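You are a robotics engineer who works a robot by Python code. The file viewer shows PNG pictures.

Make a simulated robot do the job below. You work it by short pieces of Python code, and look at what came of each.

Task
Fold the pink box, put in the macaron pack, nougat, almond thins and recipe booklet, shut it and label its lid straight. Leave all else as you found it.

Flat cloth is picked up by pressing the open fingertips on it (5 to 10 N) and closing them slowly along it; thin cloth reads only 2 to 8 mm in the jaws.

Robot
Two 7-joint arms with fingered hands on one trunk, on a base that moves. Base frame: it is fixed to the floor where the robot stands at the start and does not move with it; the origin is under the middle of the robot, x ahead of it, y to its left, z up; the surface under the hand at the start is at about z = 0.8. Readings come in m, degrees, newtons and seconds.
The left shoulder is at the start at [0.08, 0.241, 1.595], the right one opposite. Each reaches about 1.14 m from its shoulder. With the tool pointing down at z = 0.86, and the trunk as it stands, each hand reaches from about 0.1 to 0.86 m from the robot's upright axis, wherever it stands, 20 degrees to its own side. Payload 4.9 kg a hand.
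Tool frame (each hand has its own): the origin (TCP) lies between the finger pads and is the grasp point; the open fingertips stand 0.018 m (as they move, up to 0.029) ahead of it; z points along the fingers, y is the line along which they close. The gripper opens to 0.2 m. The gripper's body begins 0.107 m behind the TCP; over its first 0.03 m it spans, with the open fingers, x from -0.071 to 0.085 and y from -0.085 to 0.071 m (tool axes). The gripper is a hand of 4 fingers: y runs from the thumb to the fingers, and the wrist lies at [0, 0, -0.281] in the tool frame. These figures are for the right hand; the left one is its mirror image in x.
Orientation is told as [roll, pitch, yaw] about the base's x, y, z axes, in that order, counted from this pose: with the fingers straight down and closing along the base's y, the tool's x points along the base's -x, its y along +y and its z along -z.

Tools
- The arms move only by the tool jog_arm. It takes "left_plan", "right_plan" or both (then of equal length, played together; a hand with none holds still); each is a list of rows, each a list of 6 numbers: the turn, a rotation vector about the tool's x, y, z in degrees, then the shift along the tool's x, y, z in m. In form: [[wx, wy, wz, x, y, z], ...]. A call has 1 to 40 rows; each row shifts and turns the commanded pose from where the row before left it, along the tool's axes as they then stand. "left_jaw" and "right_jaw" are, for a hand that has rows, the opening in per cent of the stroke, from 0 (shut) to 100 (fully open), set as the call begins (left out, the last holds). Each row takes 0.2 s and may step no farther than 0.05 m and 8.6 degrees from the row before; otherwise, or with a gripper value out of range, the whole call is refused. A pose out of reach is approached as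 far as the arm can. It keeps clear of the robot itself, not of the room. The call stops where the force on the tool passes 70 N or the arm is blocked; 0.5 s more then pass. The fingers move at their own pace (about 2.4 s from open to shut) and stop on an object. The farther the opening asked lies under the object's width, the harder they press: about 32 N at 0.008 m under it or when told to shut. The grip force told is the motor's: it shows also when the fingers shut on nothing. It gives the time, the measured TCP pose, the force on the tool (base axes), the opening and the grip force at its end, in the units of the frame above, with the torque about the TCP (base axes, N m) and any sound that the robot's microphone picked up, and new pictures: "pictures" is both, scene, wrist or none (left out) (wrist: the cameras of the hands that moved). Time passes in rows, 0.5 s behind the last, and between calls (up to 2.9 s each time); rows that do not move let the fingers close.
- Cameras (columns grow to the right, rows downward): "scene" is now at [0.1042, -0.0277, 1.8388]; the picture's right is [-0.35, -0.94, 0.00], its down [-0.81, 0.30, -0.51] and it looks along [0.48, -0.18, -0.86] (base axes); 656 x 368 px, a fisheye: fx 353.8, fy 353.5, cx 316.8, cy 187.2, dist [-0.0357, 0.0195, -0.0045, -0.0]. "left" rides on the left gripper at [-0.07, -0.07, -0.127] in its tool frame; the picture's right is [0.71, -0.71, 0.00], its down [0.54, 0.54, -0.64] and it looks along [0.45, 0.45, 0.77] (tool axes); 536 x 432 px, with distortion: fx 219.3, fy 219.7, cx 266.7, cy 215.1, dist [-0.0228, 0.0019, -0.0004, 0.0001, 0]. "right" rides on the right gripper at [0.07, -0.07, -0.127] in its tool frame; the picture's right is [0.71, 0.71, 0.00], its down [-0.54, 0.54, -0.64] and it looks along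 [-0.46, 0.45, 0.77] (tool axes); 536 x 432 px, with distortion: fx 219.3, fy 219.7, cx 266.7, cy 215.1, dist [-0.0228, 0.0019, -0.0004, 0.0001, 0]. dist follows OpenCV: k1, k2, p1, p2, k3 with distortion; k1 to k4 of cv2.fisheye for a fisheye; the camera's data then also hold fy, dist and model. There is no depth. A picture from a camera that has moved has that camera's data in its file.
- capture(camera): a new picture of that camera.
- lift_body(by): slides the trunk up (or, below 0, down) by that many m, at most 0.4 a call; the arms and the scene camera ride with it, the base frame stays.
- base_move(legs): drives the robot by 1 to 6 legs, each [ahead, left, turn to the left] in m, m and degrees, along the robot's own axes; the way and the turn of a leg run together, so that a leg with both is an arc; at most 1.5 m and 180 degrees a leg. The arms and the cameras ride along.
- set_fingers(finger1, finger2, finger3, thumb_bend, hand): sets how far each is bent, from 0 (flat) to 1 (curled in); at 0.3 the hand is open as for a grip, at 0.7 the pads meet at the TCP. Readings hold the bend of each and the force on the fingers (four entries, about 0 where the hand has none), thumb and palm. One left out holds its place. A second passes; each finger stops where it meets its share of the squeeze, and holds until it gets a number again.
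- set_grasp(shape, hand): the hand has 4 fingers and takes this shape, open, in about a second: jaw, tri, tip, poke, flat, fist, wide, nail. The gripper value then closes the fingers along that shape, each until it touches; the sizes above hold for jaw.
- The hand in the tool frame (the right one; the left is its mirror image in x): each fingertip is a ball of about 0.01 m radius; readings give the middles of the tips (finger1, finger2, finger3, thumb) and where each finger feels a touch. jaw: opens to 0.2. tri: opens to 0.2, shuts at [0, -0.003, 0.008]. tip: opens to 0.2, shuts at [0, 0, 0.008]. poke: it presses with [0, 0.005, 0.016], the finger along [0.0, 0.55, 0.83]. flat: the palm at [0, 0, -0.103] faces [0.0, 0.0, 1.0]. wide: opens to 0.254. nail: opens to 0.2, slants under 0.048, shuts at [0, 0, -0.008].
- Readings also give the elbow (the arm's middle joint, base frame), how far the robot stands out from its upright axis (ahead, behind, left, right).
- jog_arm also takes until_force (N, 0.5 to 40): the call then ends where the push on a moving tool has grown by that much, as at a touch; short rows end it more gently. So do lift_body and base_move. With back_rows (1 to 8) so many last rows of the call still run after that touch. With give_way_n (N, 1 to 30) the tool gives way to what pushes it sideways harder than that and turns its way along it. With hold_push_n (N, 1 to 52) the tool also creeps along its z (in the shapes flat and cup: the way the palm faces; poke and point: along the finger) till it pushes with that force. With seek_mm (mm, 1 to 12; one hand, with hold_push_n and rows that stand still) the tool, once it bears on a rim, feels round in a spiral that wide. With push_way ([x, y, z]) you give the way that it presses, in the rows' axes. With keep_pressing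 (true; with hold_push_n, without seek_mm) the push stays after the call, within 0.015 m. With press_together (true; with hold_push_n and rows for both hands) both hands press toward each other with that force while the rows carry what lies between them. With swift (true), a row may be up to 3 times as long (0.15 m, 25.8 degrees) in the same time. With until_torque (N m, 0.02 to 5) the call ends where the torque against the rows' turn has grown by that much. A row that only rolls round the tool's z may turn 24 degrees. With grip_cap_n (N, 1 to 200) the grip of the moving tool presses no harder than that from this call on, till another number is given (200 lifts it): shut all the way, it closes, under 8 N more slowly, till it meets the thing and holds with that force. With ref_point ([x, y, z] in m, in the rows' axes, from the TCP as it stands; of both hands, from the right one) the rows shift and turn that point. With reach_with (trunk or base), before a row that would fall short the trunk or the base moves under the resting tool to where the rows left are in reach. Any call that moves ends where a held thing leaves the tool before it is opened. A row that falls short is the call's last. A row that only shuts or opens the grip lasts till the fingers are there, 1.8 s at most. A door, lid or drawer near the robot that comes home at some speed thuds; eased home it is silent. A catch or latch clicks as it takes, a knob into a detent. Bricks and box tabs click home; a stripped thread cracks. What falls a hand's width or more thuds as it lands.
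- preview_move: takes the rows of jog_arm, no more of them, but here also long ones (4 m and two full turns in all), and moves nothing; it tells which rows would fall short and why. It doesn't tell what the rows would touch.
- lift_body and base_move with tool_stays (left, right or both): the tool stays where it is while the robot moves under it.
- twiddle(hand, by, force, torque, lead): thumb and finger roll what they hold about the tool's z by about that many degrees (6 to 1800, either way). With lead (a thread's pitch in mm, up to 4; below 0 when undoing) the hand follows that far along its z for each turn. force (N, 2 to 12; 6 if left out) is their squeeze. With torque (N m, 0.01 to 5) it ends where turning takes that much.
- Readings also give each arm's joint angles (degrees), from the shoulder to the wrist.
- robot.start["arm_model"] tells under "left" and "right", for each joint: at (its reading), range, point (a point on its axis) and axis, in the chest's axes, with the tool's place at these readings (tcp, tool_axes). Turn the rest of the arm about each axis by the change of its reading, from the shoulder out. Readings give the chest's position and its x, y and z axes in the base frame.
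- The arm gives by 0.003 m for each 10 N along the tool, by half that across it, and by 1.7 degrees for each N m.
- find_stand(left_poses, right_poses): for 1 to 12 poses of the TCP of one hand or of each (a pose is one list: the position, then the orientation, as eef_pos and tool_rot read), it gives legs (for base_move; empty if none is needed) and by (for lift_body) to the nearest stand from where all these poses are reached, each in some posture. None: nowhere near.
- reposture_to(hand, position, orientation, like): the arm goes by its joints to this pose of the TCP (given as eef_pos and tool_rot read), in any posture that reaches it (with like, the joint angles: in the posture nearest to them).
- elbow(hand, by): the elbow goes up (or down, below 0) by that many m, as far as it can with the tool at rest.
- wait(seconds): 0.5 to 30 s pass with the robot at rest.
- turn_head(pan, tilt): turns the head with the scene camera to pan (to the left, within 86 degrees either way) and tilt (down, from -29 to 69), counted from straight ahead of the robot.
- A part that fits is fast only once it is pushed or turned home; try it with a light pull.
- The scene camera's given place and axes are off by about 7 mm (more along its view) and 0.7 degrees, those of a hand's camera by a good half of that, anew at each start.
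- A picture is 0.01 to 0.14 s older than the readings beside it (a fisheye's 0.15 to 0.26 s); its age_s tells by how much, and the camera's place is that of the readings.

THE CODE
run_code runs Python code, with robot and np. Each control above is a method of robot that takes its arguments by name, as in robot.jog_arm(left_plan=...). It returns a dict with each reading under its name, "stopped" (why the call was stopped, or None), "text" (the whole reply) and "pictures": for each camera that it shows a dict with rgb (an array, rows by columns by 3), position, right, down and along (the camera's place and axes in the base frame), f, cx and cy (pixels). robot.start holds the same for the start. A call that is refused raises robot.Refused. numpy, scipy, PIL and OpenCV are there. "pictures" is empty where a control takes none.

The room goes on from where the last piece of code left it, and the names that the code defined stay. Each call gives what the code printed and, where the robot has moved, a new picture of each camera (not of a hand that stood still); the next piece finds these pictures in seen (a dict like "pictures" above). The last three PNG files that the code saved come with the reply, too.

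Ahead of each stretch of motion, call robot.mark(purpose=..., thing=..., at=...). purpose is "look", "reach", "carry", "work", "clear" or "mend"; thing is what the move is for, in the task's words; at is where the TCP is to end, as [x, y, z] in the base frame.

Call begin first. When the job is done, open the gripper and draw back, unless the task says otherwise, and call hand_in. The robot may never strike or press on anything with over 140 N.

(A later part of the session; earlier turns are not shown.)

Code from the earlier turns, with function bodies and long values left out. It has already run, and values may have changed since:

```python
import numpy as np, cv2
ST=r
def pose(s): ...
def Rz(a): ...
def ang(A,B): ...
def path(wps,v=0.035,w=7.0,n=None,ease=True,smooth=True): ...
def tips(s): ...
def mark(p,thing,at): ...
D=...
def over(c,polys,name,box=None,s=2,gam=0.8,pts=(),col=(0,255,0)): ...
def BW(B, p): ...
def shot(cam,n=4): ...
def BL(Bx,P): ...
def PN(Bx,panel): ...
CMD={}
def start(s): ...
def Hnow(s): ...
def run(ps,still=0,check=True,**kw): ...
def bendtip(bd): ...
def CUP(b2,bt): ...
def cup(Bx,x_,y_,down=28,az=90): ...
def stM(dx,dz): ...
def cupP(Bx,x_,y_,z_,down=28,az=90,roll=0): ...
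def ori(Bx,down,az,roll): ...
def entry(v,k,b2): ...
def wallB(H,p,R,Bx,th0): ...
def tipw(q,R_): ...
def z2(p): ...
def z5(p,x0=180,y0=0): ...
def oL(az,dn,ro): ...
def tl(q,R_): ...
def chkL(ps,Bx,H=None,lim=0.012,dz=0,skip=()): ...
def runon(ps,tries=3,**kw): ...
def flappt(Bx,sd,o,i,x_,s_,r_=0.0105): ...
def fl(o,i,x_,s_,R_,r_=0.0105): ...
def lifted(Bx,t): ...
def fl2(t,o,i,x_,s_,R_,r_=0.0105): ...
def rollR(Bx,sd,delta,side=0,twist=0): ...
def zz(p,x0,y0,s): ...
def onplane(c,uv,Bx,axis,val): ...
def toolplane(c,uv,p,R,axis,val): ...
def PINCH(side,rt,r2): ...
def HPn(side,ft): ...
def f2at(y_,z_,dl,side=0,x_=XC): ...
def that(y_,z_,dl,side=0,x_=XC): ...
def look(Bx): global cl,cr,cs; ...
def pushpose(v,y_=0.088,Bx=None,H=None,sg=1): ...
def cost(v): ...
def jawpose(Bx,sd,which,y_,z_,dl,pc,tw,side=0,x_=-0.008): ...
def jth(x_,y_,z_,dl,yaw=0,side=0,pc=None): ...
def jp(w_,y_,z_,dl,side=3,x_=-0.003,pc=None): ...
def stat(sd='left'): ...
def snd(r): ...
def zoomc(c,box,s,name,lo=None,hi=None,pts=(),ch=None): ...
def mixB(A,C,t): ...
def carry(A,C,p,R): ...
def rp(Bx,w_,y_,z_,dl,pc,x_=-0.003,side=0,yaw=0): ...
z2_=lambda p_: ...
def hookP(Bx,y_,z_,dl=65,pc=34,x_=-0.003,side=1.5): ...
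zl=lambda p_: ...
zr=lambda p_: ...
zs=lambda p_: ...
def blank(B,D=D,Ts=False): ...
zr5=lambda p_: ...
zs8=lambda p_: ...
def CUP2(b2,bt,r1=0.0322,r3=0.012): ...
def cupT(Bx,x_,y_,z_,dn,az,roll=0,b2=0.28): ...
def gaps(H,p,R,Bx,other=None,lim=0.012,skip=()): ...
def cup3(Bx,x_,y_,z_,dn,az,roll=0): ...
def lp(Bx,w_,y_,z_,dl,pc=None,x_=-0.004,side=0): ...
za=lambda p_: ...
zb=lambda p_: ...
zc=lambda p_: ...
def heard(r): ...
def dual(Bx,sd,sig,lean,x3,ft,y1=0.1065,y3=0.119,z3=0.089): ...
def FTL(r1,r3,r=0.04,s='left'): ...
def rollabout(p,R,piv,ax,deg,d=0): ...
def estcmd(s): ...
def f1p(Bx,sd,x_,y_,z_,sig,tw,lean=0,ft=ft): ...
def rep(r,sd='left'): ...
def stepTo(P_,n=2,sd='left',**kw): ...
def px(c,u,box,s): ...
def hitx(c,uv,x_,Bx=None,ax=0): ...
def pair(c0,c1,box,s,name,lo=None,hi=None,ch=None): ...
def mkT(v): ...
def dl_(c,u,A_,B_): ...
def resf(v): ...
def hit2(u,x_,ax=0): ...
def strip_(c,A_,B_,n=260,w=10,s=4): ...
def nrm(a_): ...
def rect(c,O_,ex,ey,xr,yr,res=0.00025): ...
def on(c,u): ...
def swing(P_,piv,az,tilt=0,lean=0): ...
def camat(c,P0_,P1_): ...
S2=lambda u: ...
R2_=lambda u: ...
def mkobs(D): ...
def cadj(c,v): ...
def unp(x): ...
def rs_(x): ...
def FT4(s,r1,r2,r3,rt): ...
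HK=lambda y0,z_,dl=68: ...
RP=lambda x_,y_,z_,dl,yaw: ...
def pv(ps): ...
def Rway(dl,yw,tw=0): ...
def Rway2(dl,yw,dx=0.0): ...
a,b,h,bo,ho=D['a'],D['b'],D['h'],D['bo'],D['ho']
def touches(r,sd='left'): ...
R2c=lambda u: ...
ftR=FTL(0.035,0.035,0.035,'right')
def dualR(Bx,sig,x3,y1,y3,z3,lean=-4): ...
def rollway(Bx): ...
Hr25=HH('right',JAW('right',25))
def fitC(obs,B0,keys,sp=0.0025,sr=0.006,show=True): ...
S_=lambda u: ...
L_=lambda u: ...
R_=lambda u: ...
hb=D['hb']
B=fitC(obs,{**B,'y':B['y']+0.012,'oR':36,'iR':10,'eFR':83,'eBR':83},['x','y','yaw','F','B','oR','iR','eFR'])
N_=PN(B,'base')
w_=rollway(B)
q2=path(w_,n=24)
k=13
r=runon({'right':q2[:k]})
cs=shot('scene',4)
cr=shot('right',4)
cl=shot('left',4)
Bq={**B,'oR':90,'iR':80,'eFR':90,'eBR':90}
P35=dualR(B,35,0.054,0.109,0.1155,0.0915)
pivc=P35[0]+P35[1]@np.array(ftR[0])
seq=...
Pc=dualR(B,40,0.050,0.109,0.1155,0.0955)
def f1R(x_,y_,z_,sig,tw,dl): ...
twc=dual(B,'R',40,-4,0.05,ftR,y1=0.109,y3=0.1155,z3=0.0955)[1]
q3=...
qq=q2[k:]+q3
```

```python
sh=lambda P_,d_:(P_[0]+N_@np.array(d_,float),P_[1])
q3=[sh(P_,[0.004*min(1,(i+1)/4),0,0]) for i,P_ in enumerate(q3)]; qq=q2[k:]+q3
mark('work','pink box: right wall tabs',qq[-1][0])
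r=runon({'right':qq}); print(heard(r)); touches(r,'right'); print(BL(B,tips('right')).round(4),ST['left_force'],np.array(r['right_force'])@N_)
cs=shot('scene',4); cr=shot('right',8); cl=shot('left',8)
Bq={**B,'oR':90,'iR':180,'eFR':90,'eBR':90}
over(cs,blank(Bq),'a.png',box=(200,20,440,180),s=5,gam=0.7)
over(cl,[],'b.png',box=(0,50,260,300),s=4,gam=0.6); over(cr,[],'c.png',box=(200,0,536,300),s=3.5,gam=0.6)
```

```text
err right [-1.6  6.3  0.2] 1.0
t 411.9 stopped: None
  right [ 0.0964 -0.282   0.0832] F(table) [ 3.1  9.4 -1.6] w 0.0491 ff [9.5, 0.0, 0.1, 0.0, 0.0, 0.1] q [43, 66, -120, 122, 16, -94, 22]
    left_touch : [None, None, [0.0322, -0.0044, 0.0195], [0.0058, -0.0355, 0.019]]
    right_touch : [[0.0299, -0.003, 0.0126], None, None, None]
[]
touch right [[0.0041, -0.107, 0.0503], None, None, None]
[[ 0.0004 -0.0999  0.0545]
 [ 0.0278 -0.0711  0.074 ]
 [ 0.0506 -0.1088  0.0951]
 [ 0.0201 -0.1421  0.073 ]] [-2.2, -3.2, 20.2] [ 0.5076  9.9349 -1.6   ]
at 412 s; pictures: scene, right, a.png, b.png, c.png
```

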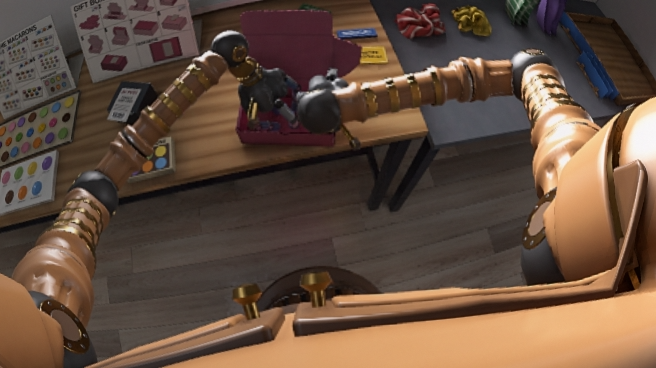

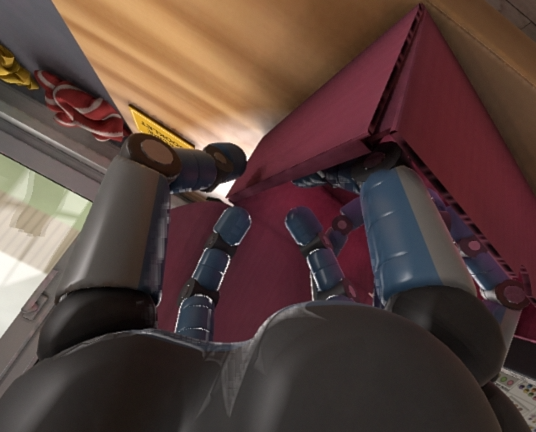

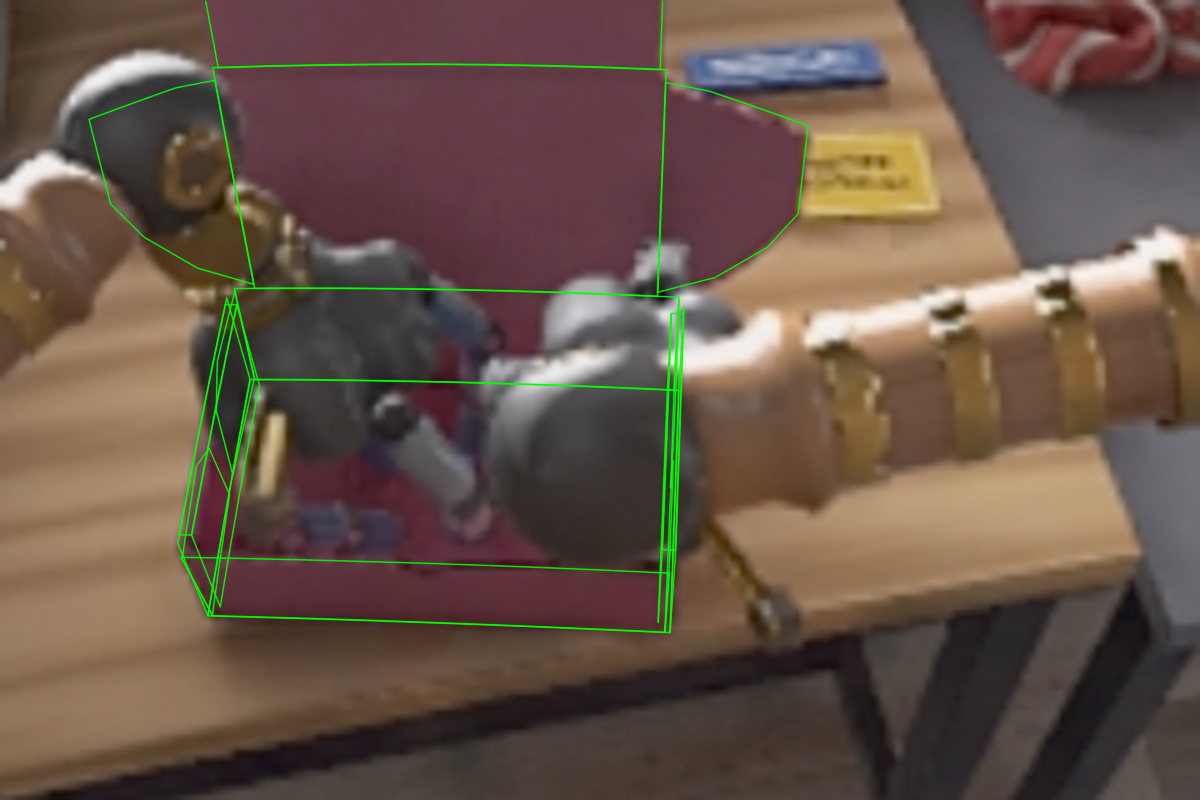

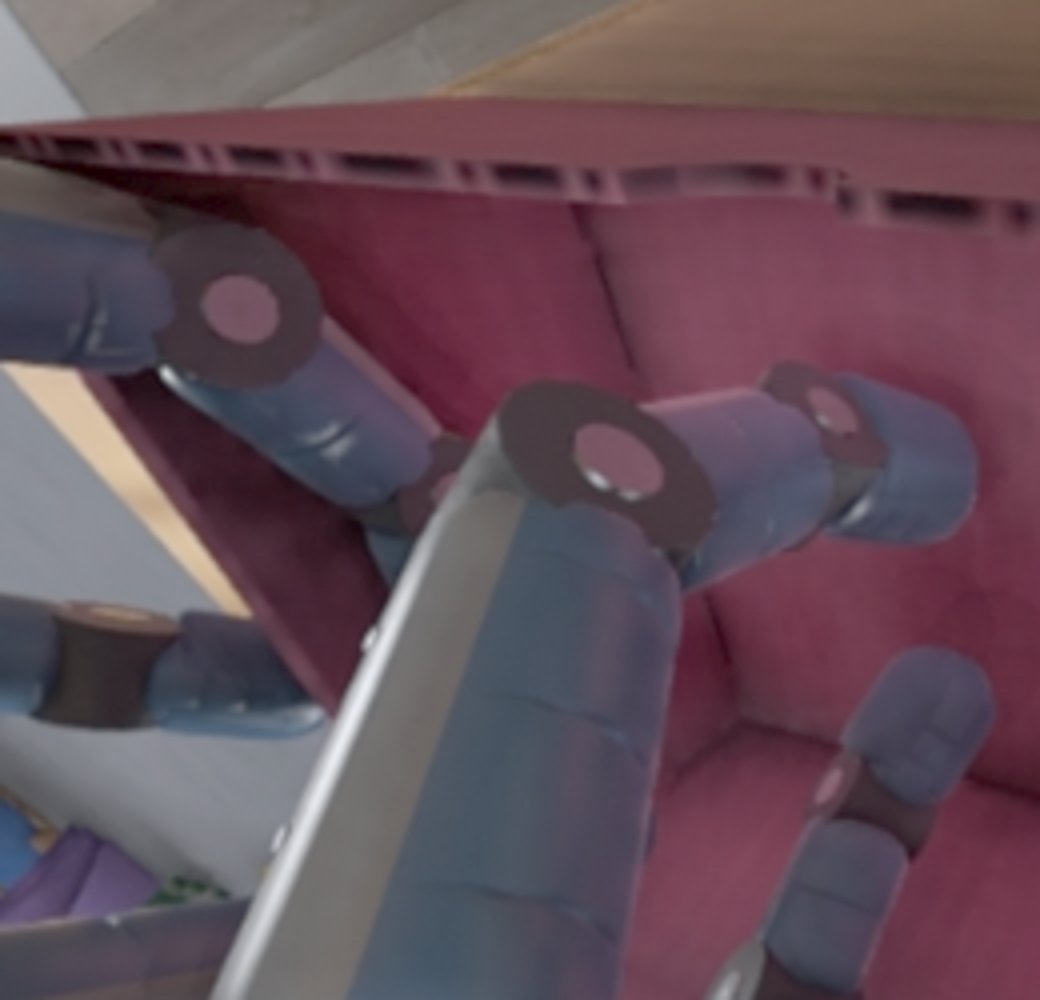

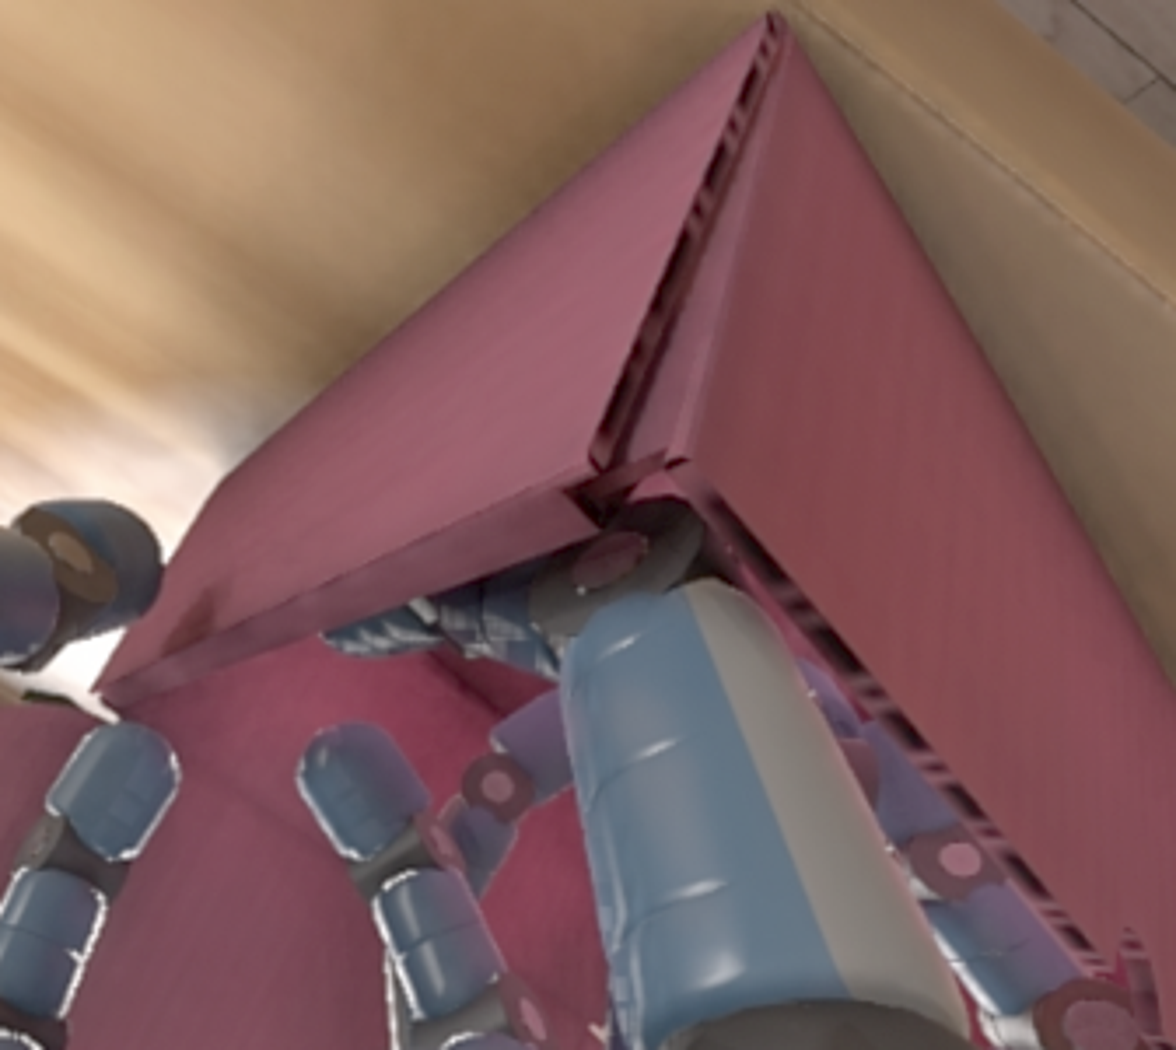

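```python
clP=cl
Pe=sh(CMD['right'],[0,-0.012,0.0]); r=stepTo(Pe,4,'right'); touches(r,'right')
cl=shot('left',12); cr=shot('right',8)
pair(clP,cl,(110,70,230,250),6,'b.png',lo=5,hi=130); over(cr,[],'c.png',box=(200,0,536,300),s=3.5,gam=0.6)
```

```text
413.2 None f1 [-0.0001 -0.1124  0.0528] f3 [ 0.052  -0.1191  0.0962] F [ 0.9 14.8  3.8] [15.3, 0.0, 0.0, 0.0, 0.0] other [ 1.6 -6.2 18.3] []
touch right [[0.006, -0.1187, 0.0488], None, None, None]
at 413 s; pictures: scene, right, b.png, c.png
```

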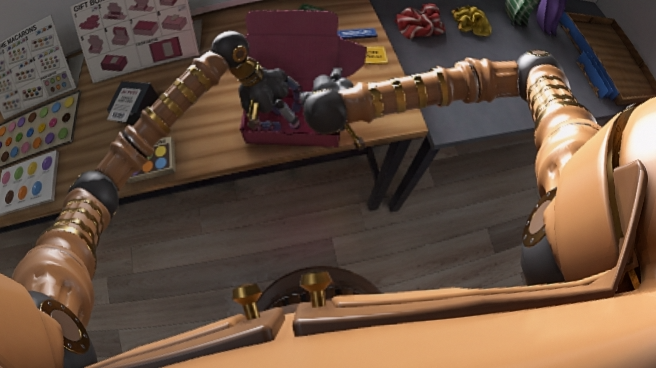

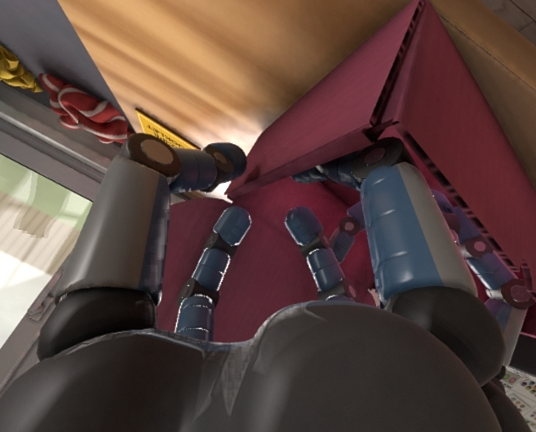

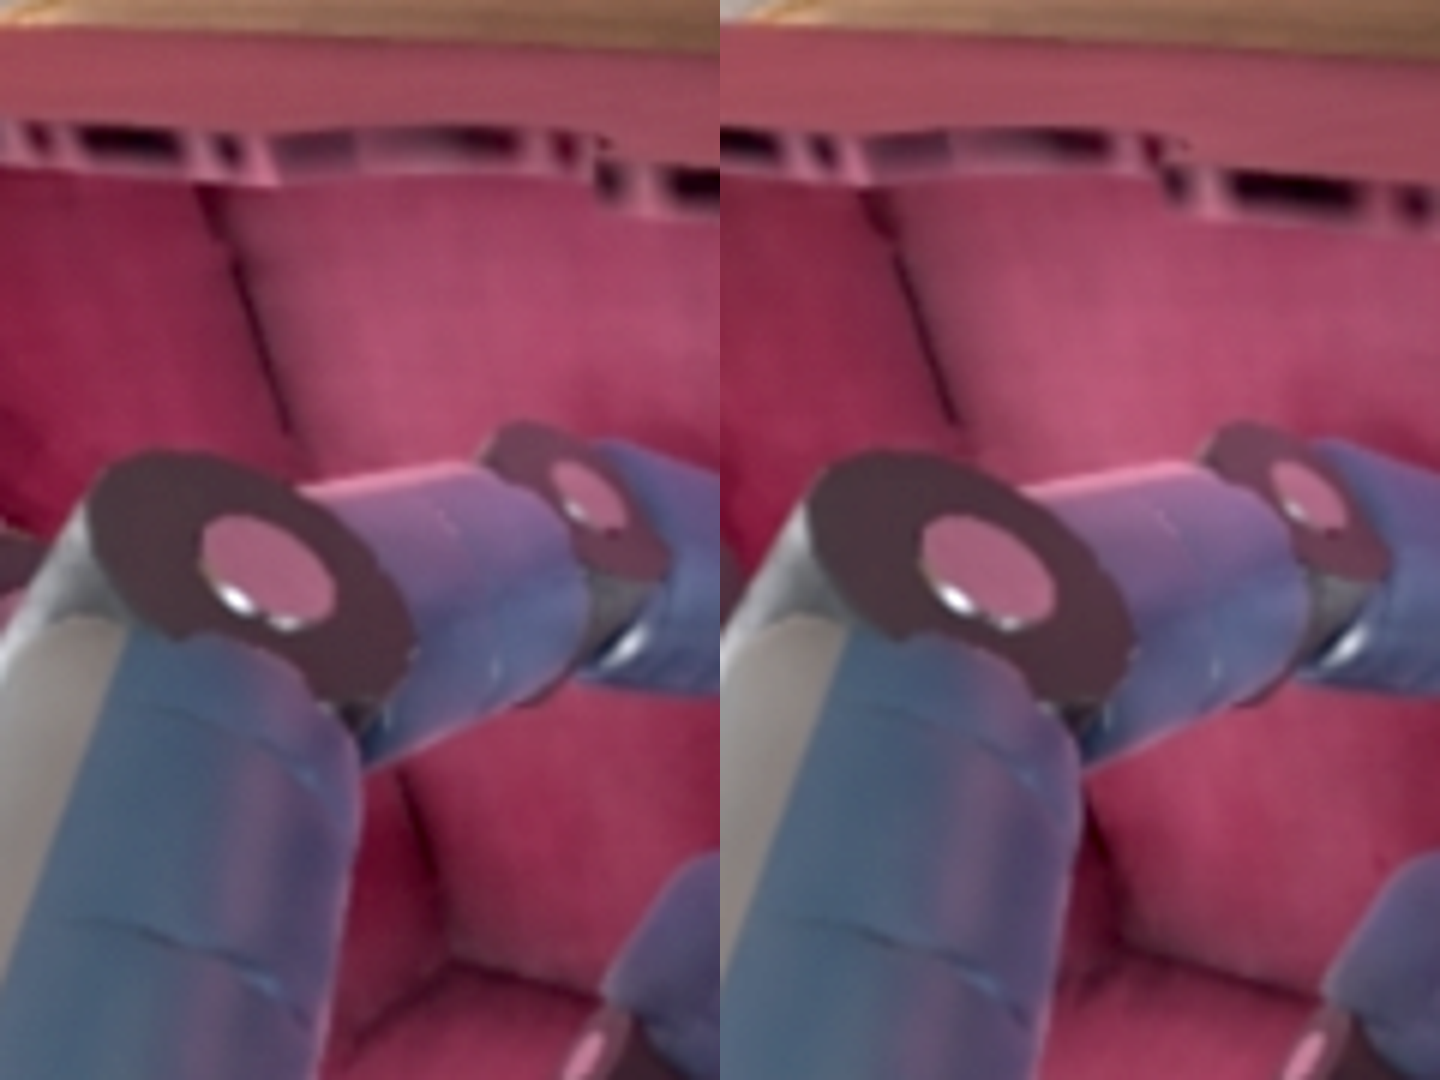

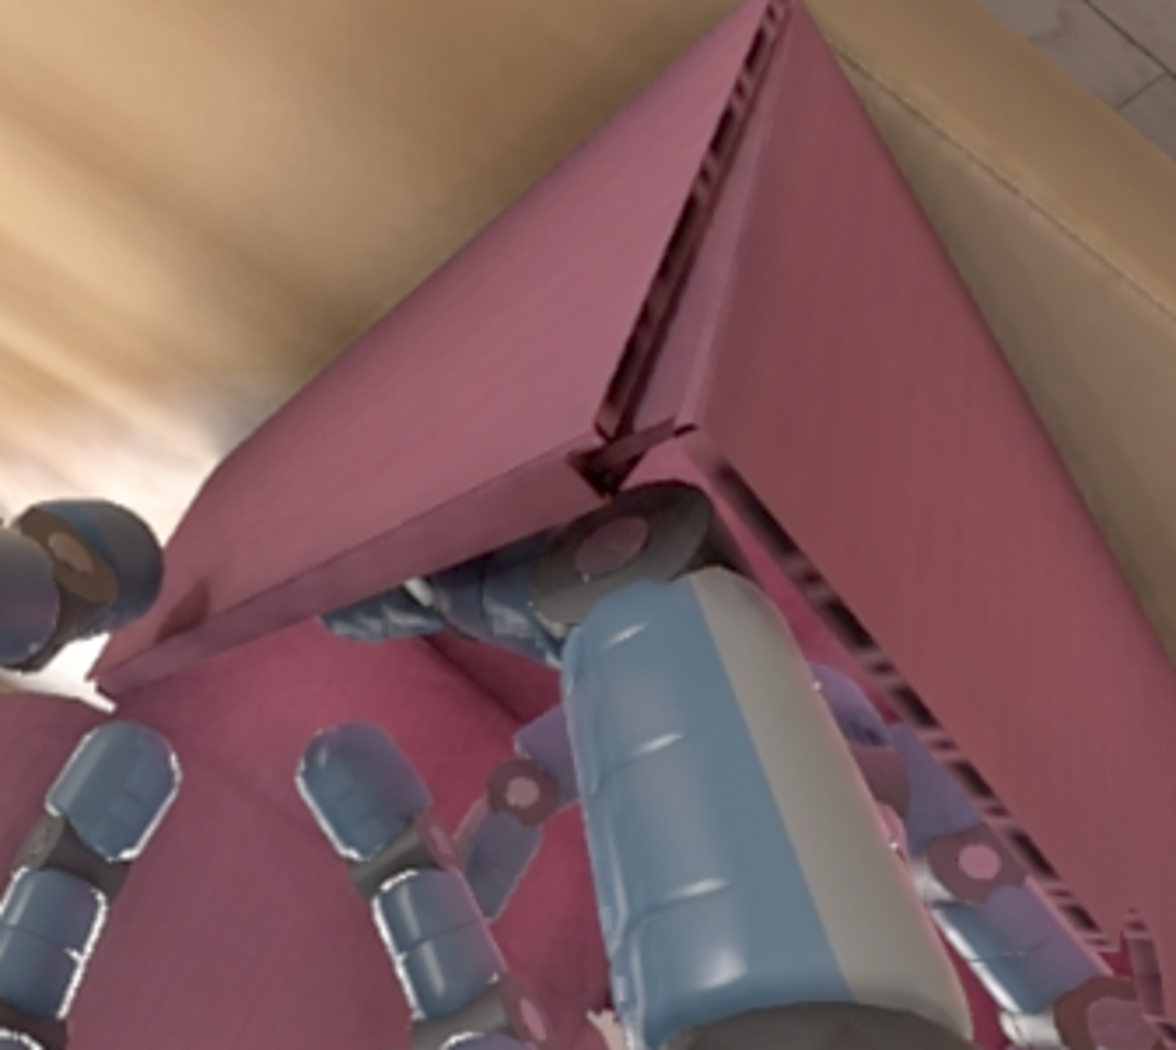

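```python
cs=shot('scene',6)
over(cs,[],'a.png',box=(225,0,395,160),s=7,gam=0.7)
over(cl,[],'b.png',box=(0,50,536,330),s=2.7,gam=0.55)
```

```text
at 413 s; pictures: a.png, b.png
```

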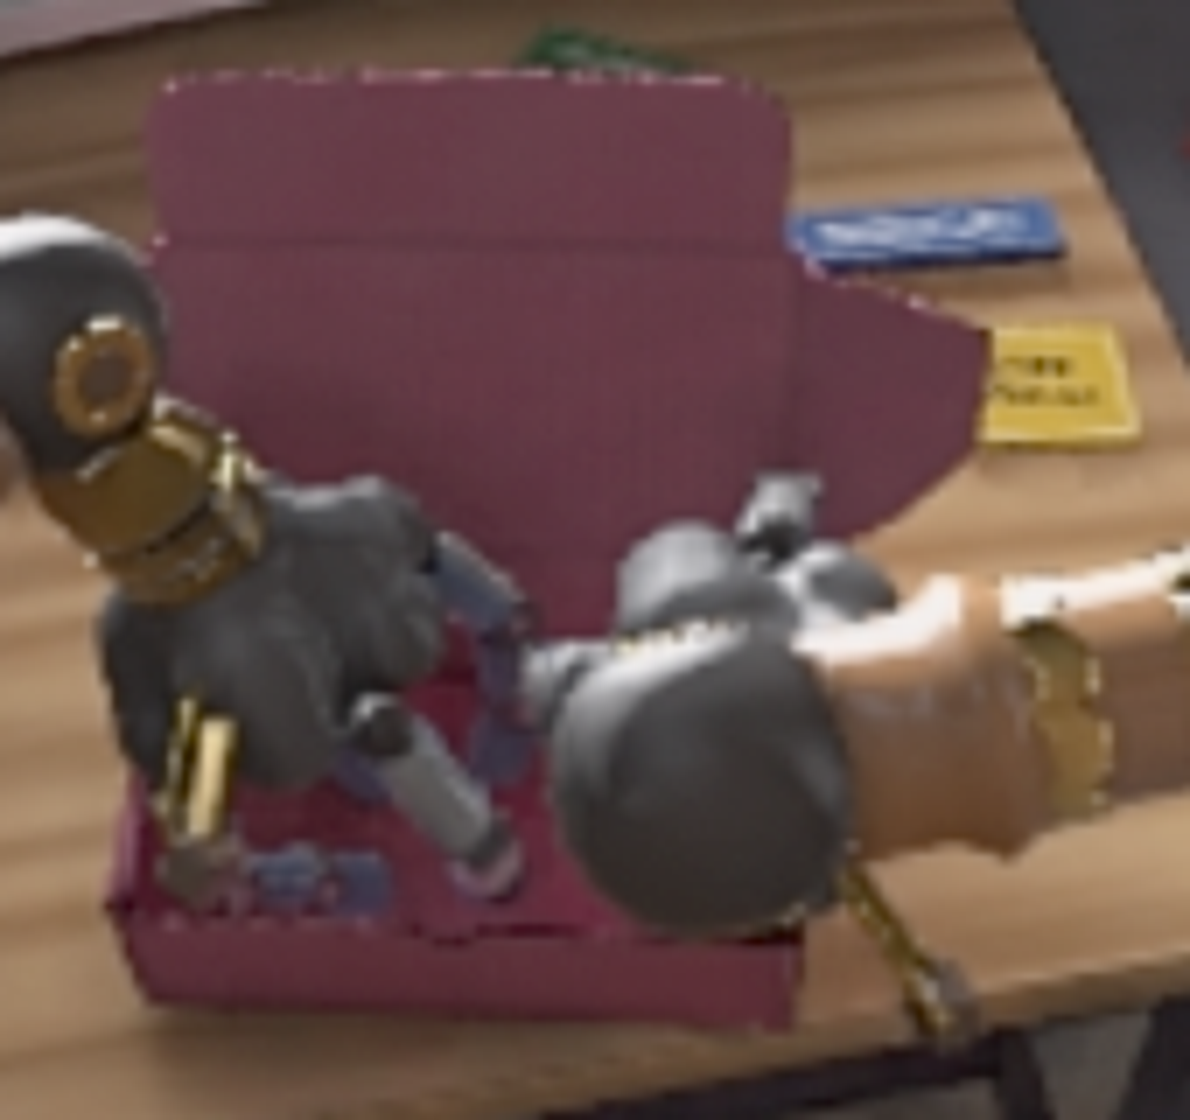

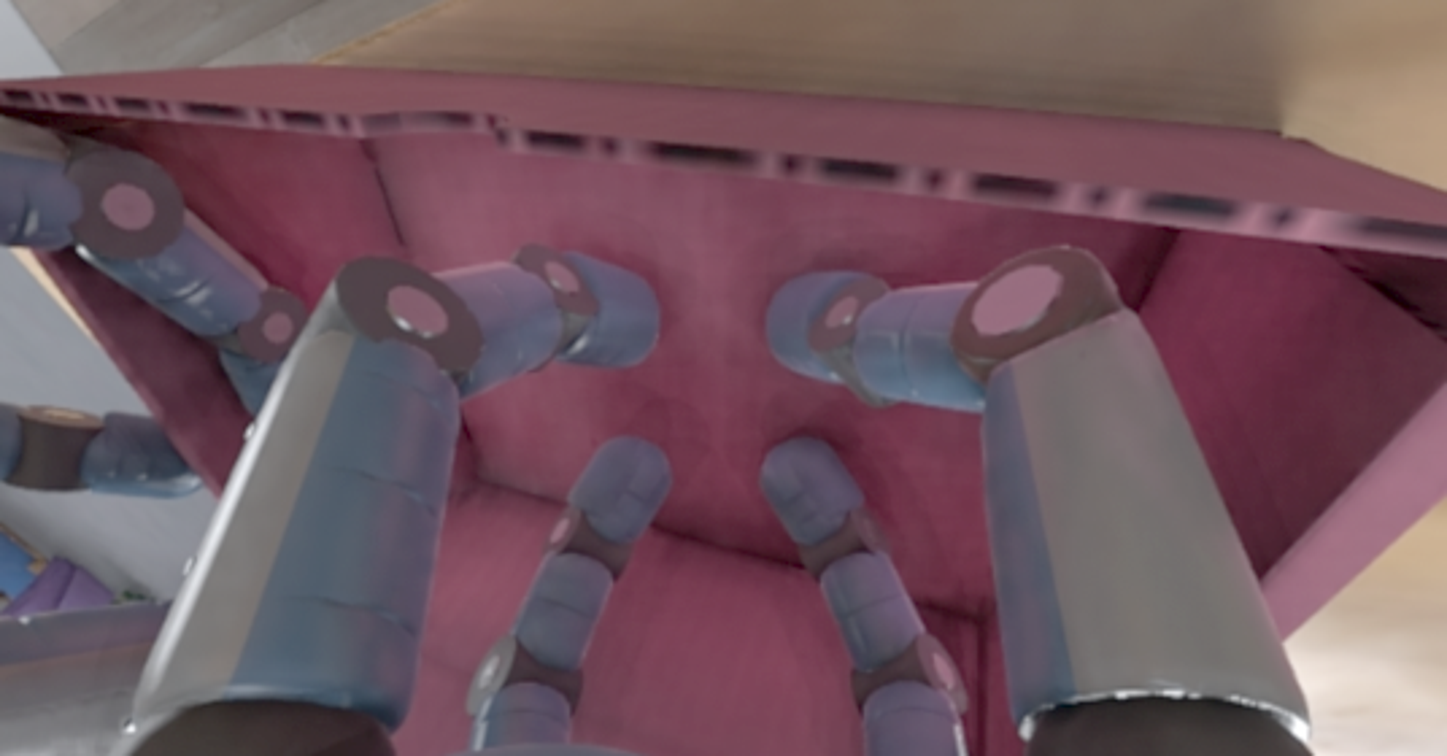

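```python
S_=lambda u:px(cs,u,(225,0,395,160),7); L_=lambda u:px(cl,u,(0,50,536,330),2.7); R_=lambda u:px(cr,u,(200,0,536,300),3.5)
l0=a+hb; l1=l0+D['lid']; lb=D['lb']
obs=[(cs,'base',(-a,bo),S_((148,998))),(cs,'base',(-a,-bo),S_((793,1030))),(cs,'F',(-a-h,-b),S_((803,938))),(cs,'F',(-a-h,b),S_((115,915))),(cs,'lid',(l1,lb),S_((158,245))),(cs,'lid',(l1,-lb),S_((795,255))),
 (cl,'base',(-a-.001,b),L_((1280,132))),(cl,'base',((-a-.001,b),(-a-.001,0)),L_((400,67))),(cl,'base',((a-.001,b),(a-.001,0)),L_((500,488))),(cl,'base',((a-.001,b),(a-.001,0)),L_((960,617))),(cl,'base',((-.05,bo-.008),(.05,bo-.008)),L_((1175,232))),(cl,'base',(a-.002,bo-.008),L_((978,620))),
 (cl,'F',((-a-h,b),(-a-h,0)),L_((1400,228))),(cl,'F',((-a-h,b),(-a-h,0)),L_((60,103))),
 (cr,'base',(-a,-bo-.001),R_((778,-5))),(cr,'base',(a,-bo-.001),R_((222,465))),(cr,'oR',(-a,-(bo+ho)),R_((600,428))),(cr,'oR',(a,-(bo+ho)),R_((87,678))),(cr,'F',(-a-h,-b),R_((690,428)))]
B=fitC(obs,{**B,'y':B['y']-0.009,'oR':89,'iR':180,'eFR':90,'eBR':90},['x','y','yaw','F','B','oR','lid']); N_=PN(B,'base')
for u in ((378,172),(402,245),(478,478),(1175,232)): print(hitx(cl,L_(u),0.0025,ax=2).round(4))
for u in ((45,255),(215,495)): print(hitx(cl,L_(u),0.081,ax=2).round(4))
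print(BL(B,tips('right')).round(4)); touches(r,'right')
over(cl,blank(B),'b.png',box=(0,50,300,300),s=4,gam=0.55)
```

```text
res [ 0.   0.2  0.5 -0.5 -0.7  0.4 -0.2 -0.1  0.   0.1  0.3 -0.1 -1.6 -1.
 -0.2 -0.5 -0.2  1.5  2.   0.4  1.  -0.5  0.2 -0.6 -0.3  0.1 -1.3  0.8
  0.8 -0.8  0.4  0.1] {'x': 0.1037, 'y': -0.1874, 'yaw': -15.7319, 'F': 85.1377, 'B': 94.3292, 'oR': 88.2683, 'lid': -14.3349} [[-0.1, 0.1, 0.0], [0.0, 0.1, -2.0], [0.0, -0.2, 4.1]]
[-0.0511 -0.094   0.0025]
[-0.0284 -0.0946  0.0025]
[ 0.0778 -0.0986  0.0025]
[-0.0597  0.1137  0.0025]
[-0.0546 -0.1084  0.081 ]
[ 0.0198 -0.1145  0.081 ]
[[-0.0006 -0.0996  0.0528]
 [ 0.0287 -0.0682  0.0753]
 [ 0.0515 -0.106   0.0962]
 [ 0.021  -0.1392  0.0739]]
touch right [[0.0055, -0.1058, 0.0488], None, None, None]
at 413 s; pictures: b.png
```

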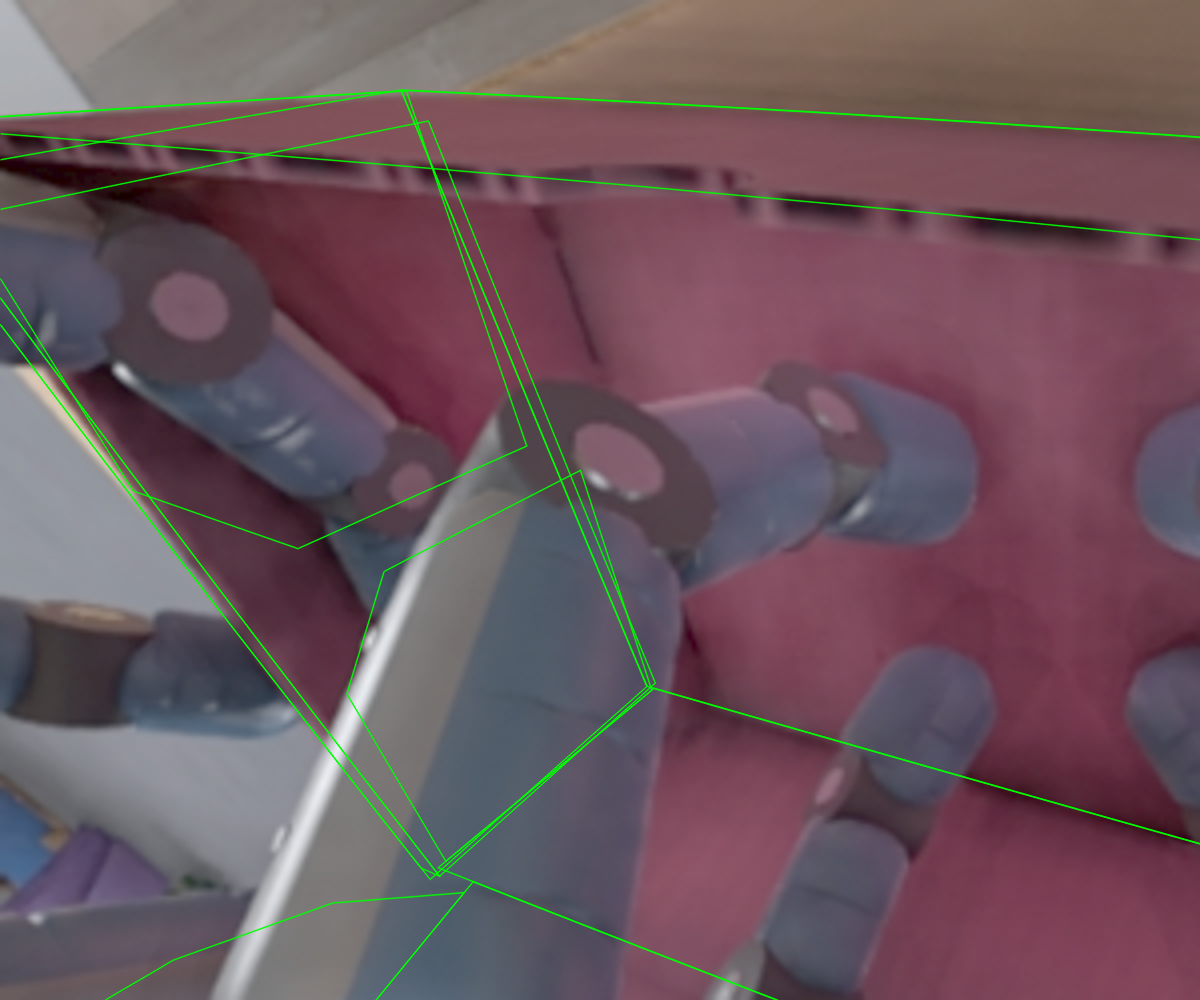

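```python
B.update(B=84.2,lid=-1.6,oR=89)
estcmd('left'); PL=sh(start('left'),[0,0.002,-0.008]); P0_=start('right')
psR=[sh(P0_,d_) for d_ in ([0,0,0.002],[0,-0.001,0.005],[0,-0.004,0.007],[0,-0.007,0.008],[0,-0.010,0.009],[0,-0.013,0.0095])]
psL=path([start('left'),PL],n=2,ease=False); psL+=[PL]*4
r=run({'left':psL,'right':psR}); rep(r,'right'); touches(r,'right'); print(BL(B,tips('left')).round(4))
clP=cl; cl=shot('left',12); cr=shot('right',8)
pair(clP,cl,(110,70,230,250),6,'b.png',lo=5,hi=130); over(cr,[],'c.png',box=(200,0,536,300),s=3.5,gam=0.6)
```

```text
err left [ 0.5 -4.1 15.4] 0.1
  err right [ 2.1 10.7 -0.1] 1.8
t 414.9 stopped: None
  left [ 0.1083 -0.1621  0.0293] F(table) [ -4.1 -12.4  35.6] w 0.0494 ff [0.1, 0.0, 13.6, 0.0, 20.7, 0.0] q [32, 45, -83, 91, 61, -84, -7]
  right [ 0.0934 -0.3017  0.0924] F(table) [ 7.6 20.6 -2.7] w 0.0496 ff [20.9, 0.0, 0.0, 0.0, 0.1, 0.0] q [46, 67, -121, 125, 15, -93, 23]
    left_touch : [None, None, [0.0298, -0.0049, 0.0181], [0.0062, -0.032, 0.0166]]
    right_touch : [[0.04, -0.0005, 0.0158], None, None, None]
414.9 None f1 [-0.0031 -0.1058  0.0552] f3 [ 0.0523 -0.116   0.1045] F [ 1.7 21.9 -2.7] [20.9, 0.0, 0.0, 0.0, 0.1] other [ -0.5 -13.   35.6] []
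touch right [[0.001, -0.1097, 0.0505], None, None, None]
[[-0.0255 -0.0001  0.0255]
 [ 0.0224 -0.0006  0.0258]
 [ 0.0209  0.0442  0.0109]
 [-0.0248  0.0434  0.0119]]
at 415 s; pictures: scene, right, b.png, c.png
```

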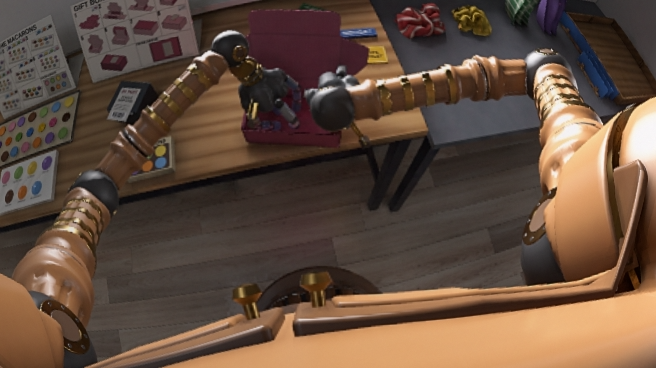

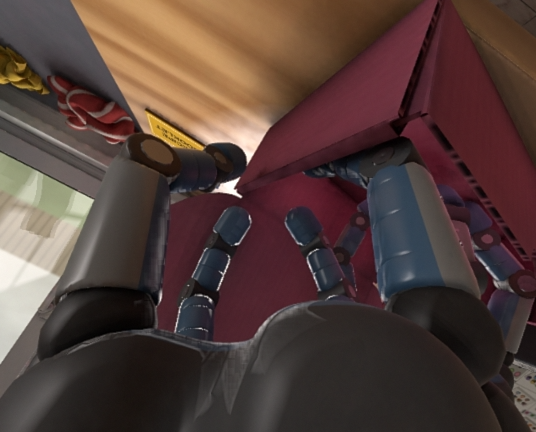

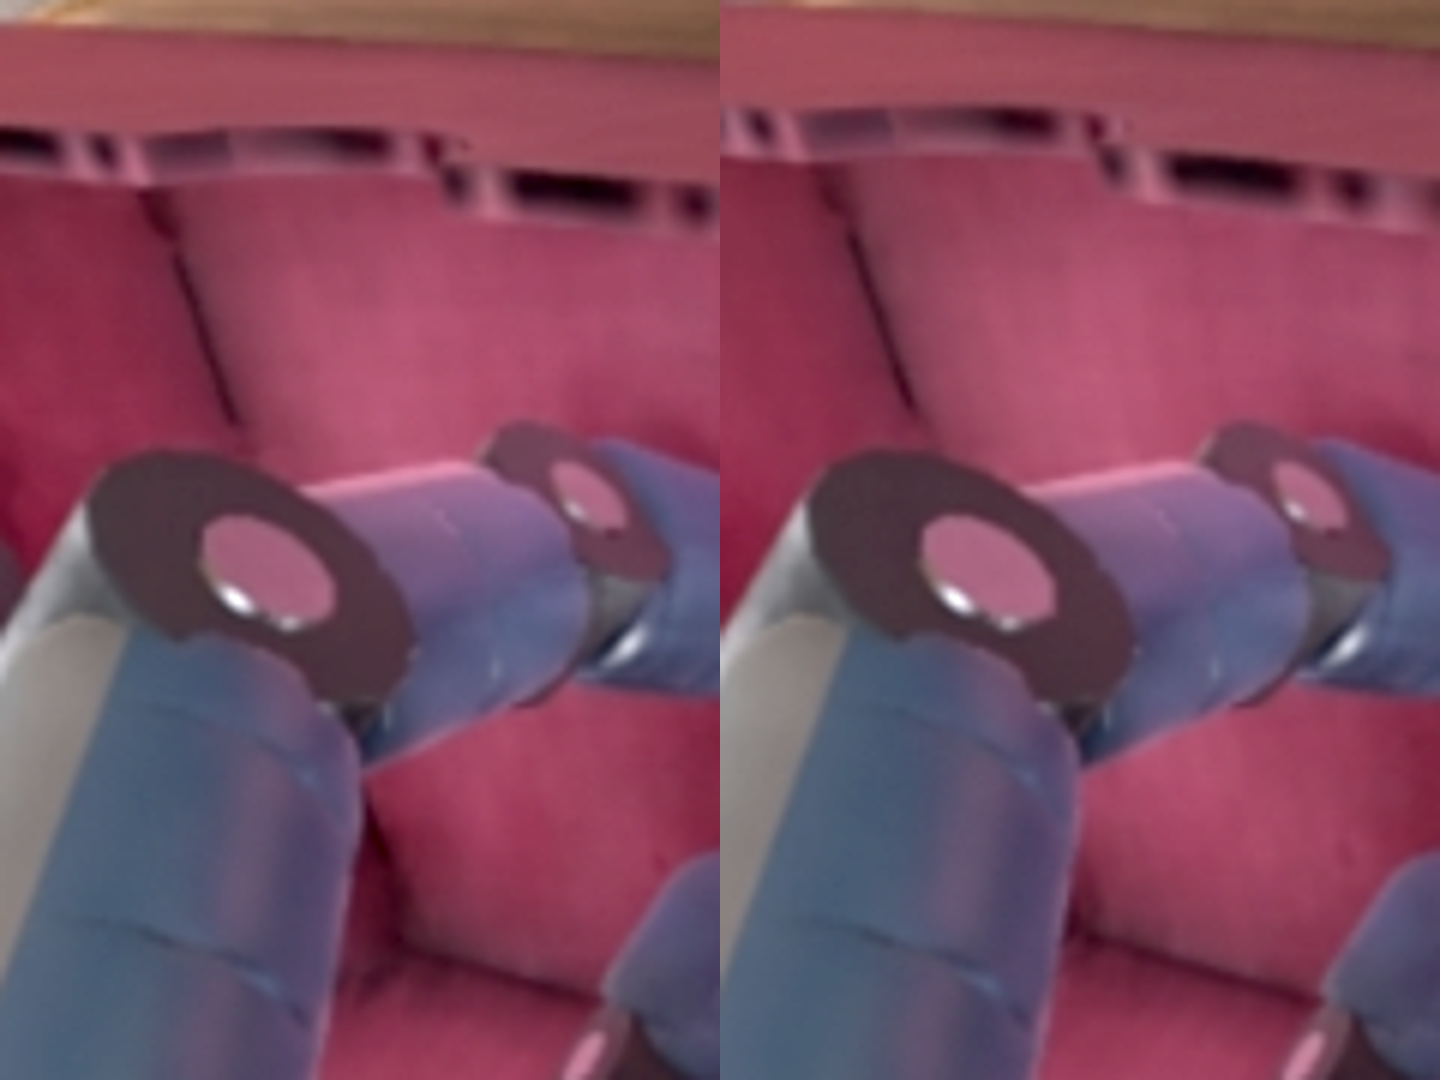

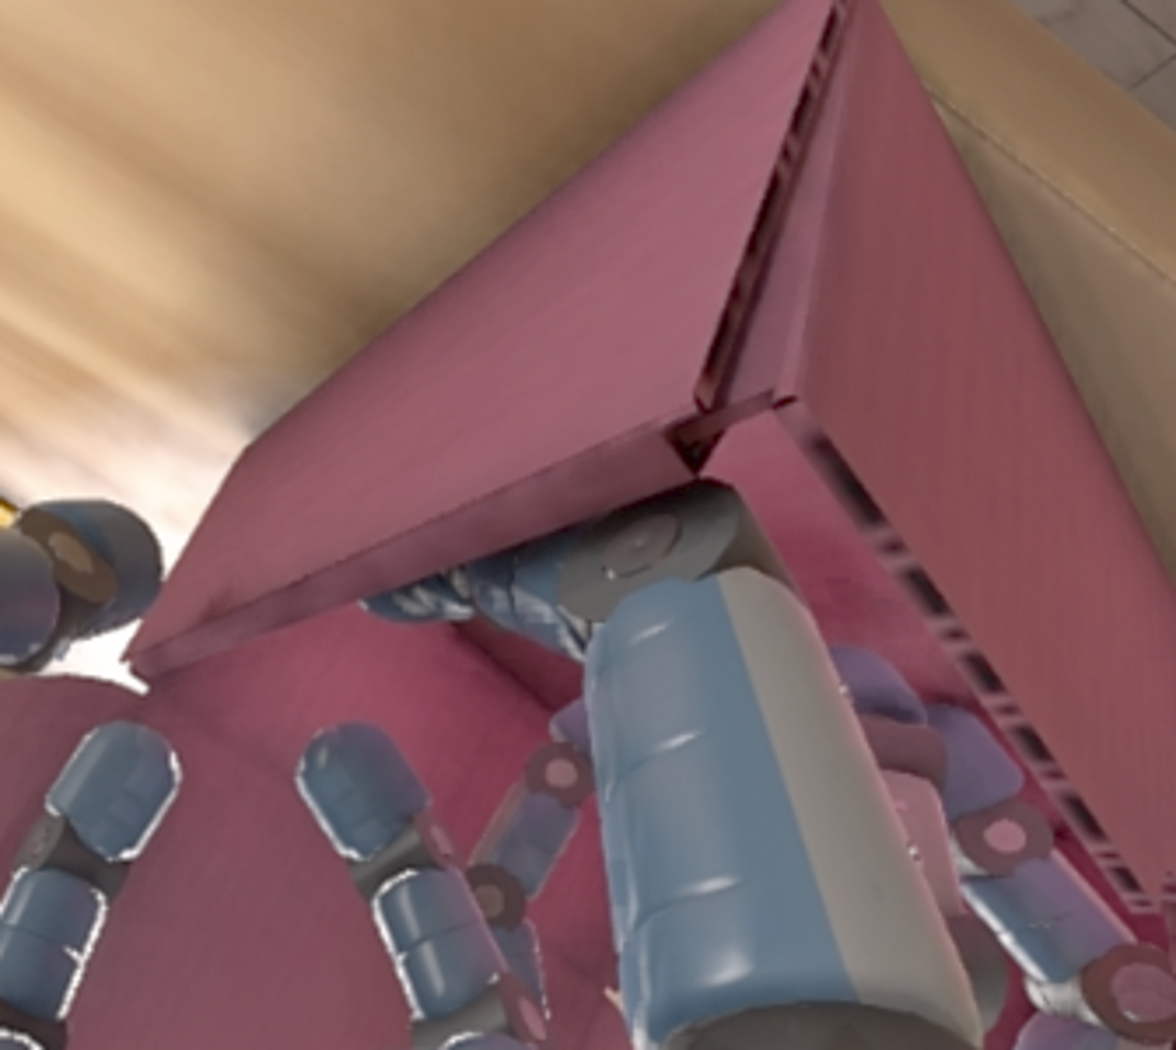

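```python
B['y']-=0.0029; B['x']-=0.0008
print(BL(B,tips('right')).round(4),BL(B,start('right')[0]+start('right')[1]@np.array(ftR[0])).round(4))
dn=[f1R(*v_) for v_ in [(-0.002,-0.112,0.058,41,12,92),(-0.004,-0.107,0.055,41,20,91),(-0.007,-0.104,0.052,40,28,90),(-0.011,-0.102,0.047,35,34,89),(-0.015,-0.100,0.041,29,39,88),(-0.019,-0.098,0.033,22,42,88),(-0.021,-0.097,0.025,16,43,88),(-0.022,-0.096,0.018,11,44,88)]]
pu=[f1R(-0.022,-0.096-0.003*i,0.018+0.0004*i,11,44,88) for i in range(1,9)]
for i,P_ in enumerate(dn+pu[3:4]): print(i,BL(B,P_[0]+np.array(ftR)@P_[1].T).round(3).tolist(),gaps(Hr25,*P_,B,(Hnow('left'),*pose('left')),lim=0.008,skip=('iR','eFR','eBR','table')))
print(pv({'right':dn+pu}))
```

```text
[[-0.0031 -0.1028  0.0552]
 [ 0.0299 -0.0748  0.0839]
 [ 0.0523 -0.113   0.1045]
 [ 0.0219 -0.1457  0.0815]] [ 0.0004 -0.1181  0.0599]
0 [[-0.002, -0.112, 0.058], [0.03, -0.085, 0.085], [0.049, -0.127, 0.103], [0.017, -0.153, 0.077]] {'F:f1': 4, 'oR:f1': 0, 'tR:f1': 0}
1 [[-0.004, -0.107, 0.055], [0.03, -0.086, 0.084], [0.045, -0.131, 0.098], [0.011, -0.152, 0.069]] {'F:f1': 2, 'oR:f1': 5, 'tR:f1': 6}
2 [[-0.007, -0.104, 0.052], [0.029, -0.09, 0.082], [0.04, -0.137, 0.092], [0.004, -0.151, 0.061]] {'F:f1': 0, 'oR:f1': 8, 'oR:f3': 5, 'tR:f3': 5}
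3 [[-0.011, -0.102, 0.047], [0.029, -0.093, 0.075], [0.037, -0.141, 0.08], [-0.003, -0.151, 0.052]] {'F:f1': 2, 'oR:f3': 3, 'tR:f3': 3}
4 [[-0.015, -0.1, 0.041], [0.028, -0.095, 0.065], [0.033, -0.144, 0.066], [-0.01, -0.149, 0.042]] {'F:f1': 5, 'oR:f3': 6}
5 [[-0.019, -0.098, 0.033], [0.027, -0.095, 0.052], [0.03, -0.145, 0.051], [-0.016, -0.147, 0.032]] {'F:f1': 7, 'oR:f3': 7}
6 [[-0.021, -0.097, 0.025], [0.027, -0.095, 0.039], [0.029, -0.145, 0.038], [-0.019, -0.146, 0.024]] {'oR:f3': 7}
7 [[-0.022, -0.096, 0.018], [0.027, -0.095, 0.027], [0.028, -0.145, 0.026], [-0.021, -0.145, 0.016]] {'base:f1': 5, 'oR:f3': 7}
8 [[-0.022, -0.108, 0.02], [0.027, -0.107, 0.029], [0.028, -0.157, 0.028], [-0.021, -0.157, 0.018]] {'base:f1': 7, 'oR:f1': 3, 'oR:f2': 4}
every row is in reach
at 415 s; pictures: scene
```

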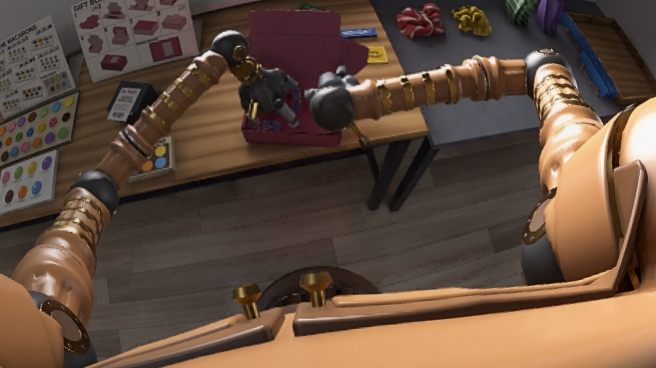

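```python
dn=[f1R(*v_) for v_ in [(-0.002,-0.112,0.058,41,12,92),(-0.004,-0.107,0.056,42,20,91),(-0.007,-0.104,0.054,42,28,90),(-0.011,-0.102,0.051,39,35,89),(-0.015,-0.101,0.045,33,40,88),(-0.018,-0.099,0.036,26,43,88),(-0.021,-0.098,0.027,19,44,88),(-0.022,-0.097,0.019,12,44,88)]]
pu=[f1R(-0.022,-0.097-0.003*i,0.019+0.0004*i,11,44,88) for i in range(1,9)]
mark('work','pink box: right wall tabs',pu[-1][0])
r=runon({'right':dn+pu}); rep(r,'right'); touches(r,'right'); print(BL(B,tips('left')).round(4))
clP=cl; cl=shot('left',12); cr=shot('right',8)
pair(clP,cl,(90,70,210,250),6,'b.png',lo=5,hi=130); over(cr,[],'c.png',s=2,gam=0.6)
```

```text
err right [ 0.9 11.7  2.2] 0.9
t 418.6 stopped: None
  right [ 0.0656 -0.319   0.0402] F(table) [ 4.5 21.3  0.2] w 0.0507 ff [17.5, 4.5, 0.1, 0.1, 0.0, 0.1] q [60, 55, -107, 116, 41, -87, 30]
    left_touch : [None, None, [0.0323, -0.0059, 0.018], [0.0066, -0.0342, 0.0183]]
    right_touch : [[0.0349, -0.0051, 0.0092], [-0.0037, 0.0318, 0.0076], None, None]
418.6 None f1 [-0.0279 -0.1073  0.0223] f3 [ 0.0256 -0.1569  0.0319] F [-1.4 21.7  0.2] [17.5, 4.5, 0.1, 0.1, 0.0] other [  0.  -10.2  39. ] []
touch right [[-0.0276, -0.113, 0.0227], [0.0246, -0.1134, 0.0345], None, None]
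[[-0.025   0.0045  0.0248]
 [ 0.0228  0.004   0.0253]
 [ 0.0217  0.0506  0.0106]
 [-0.0255  0.0496  0.0111]]
at 419 s; pictures: scene, right, b.png, c.png
```

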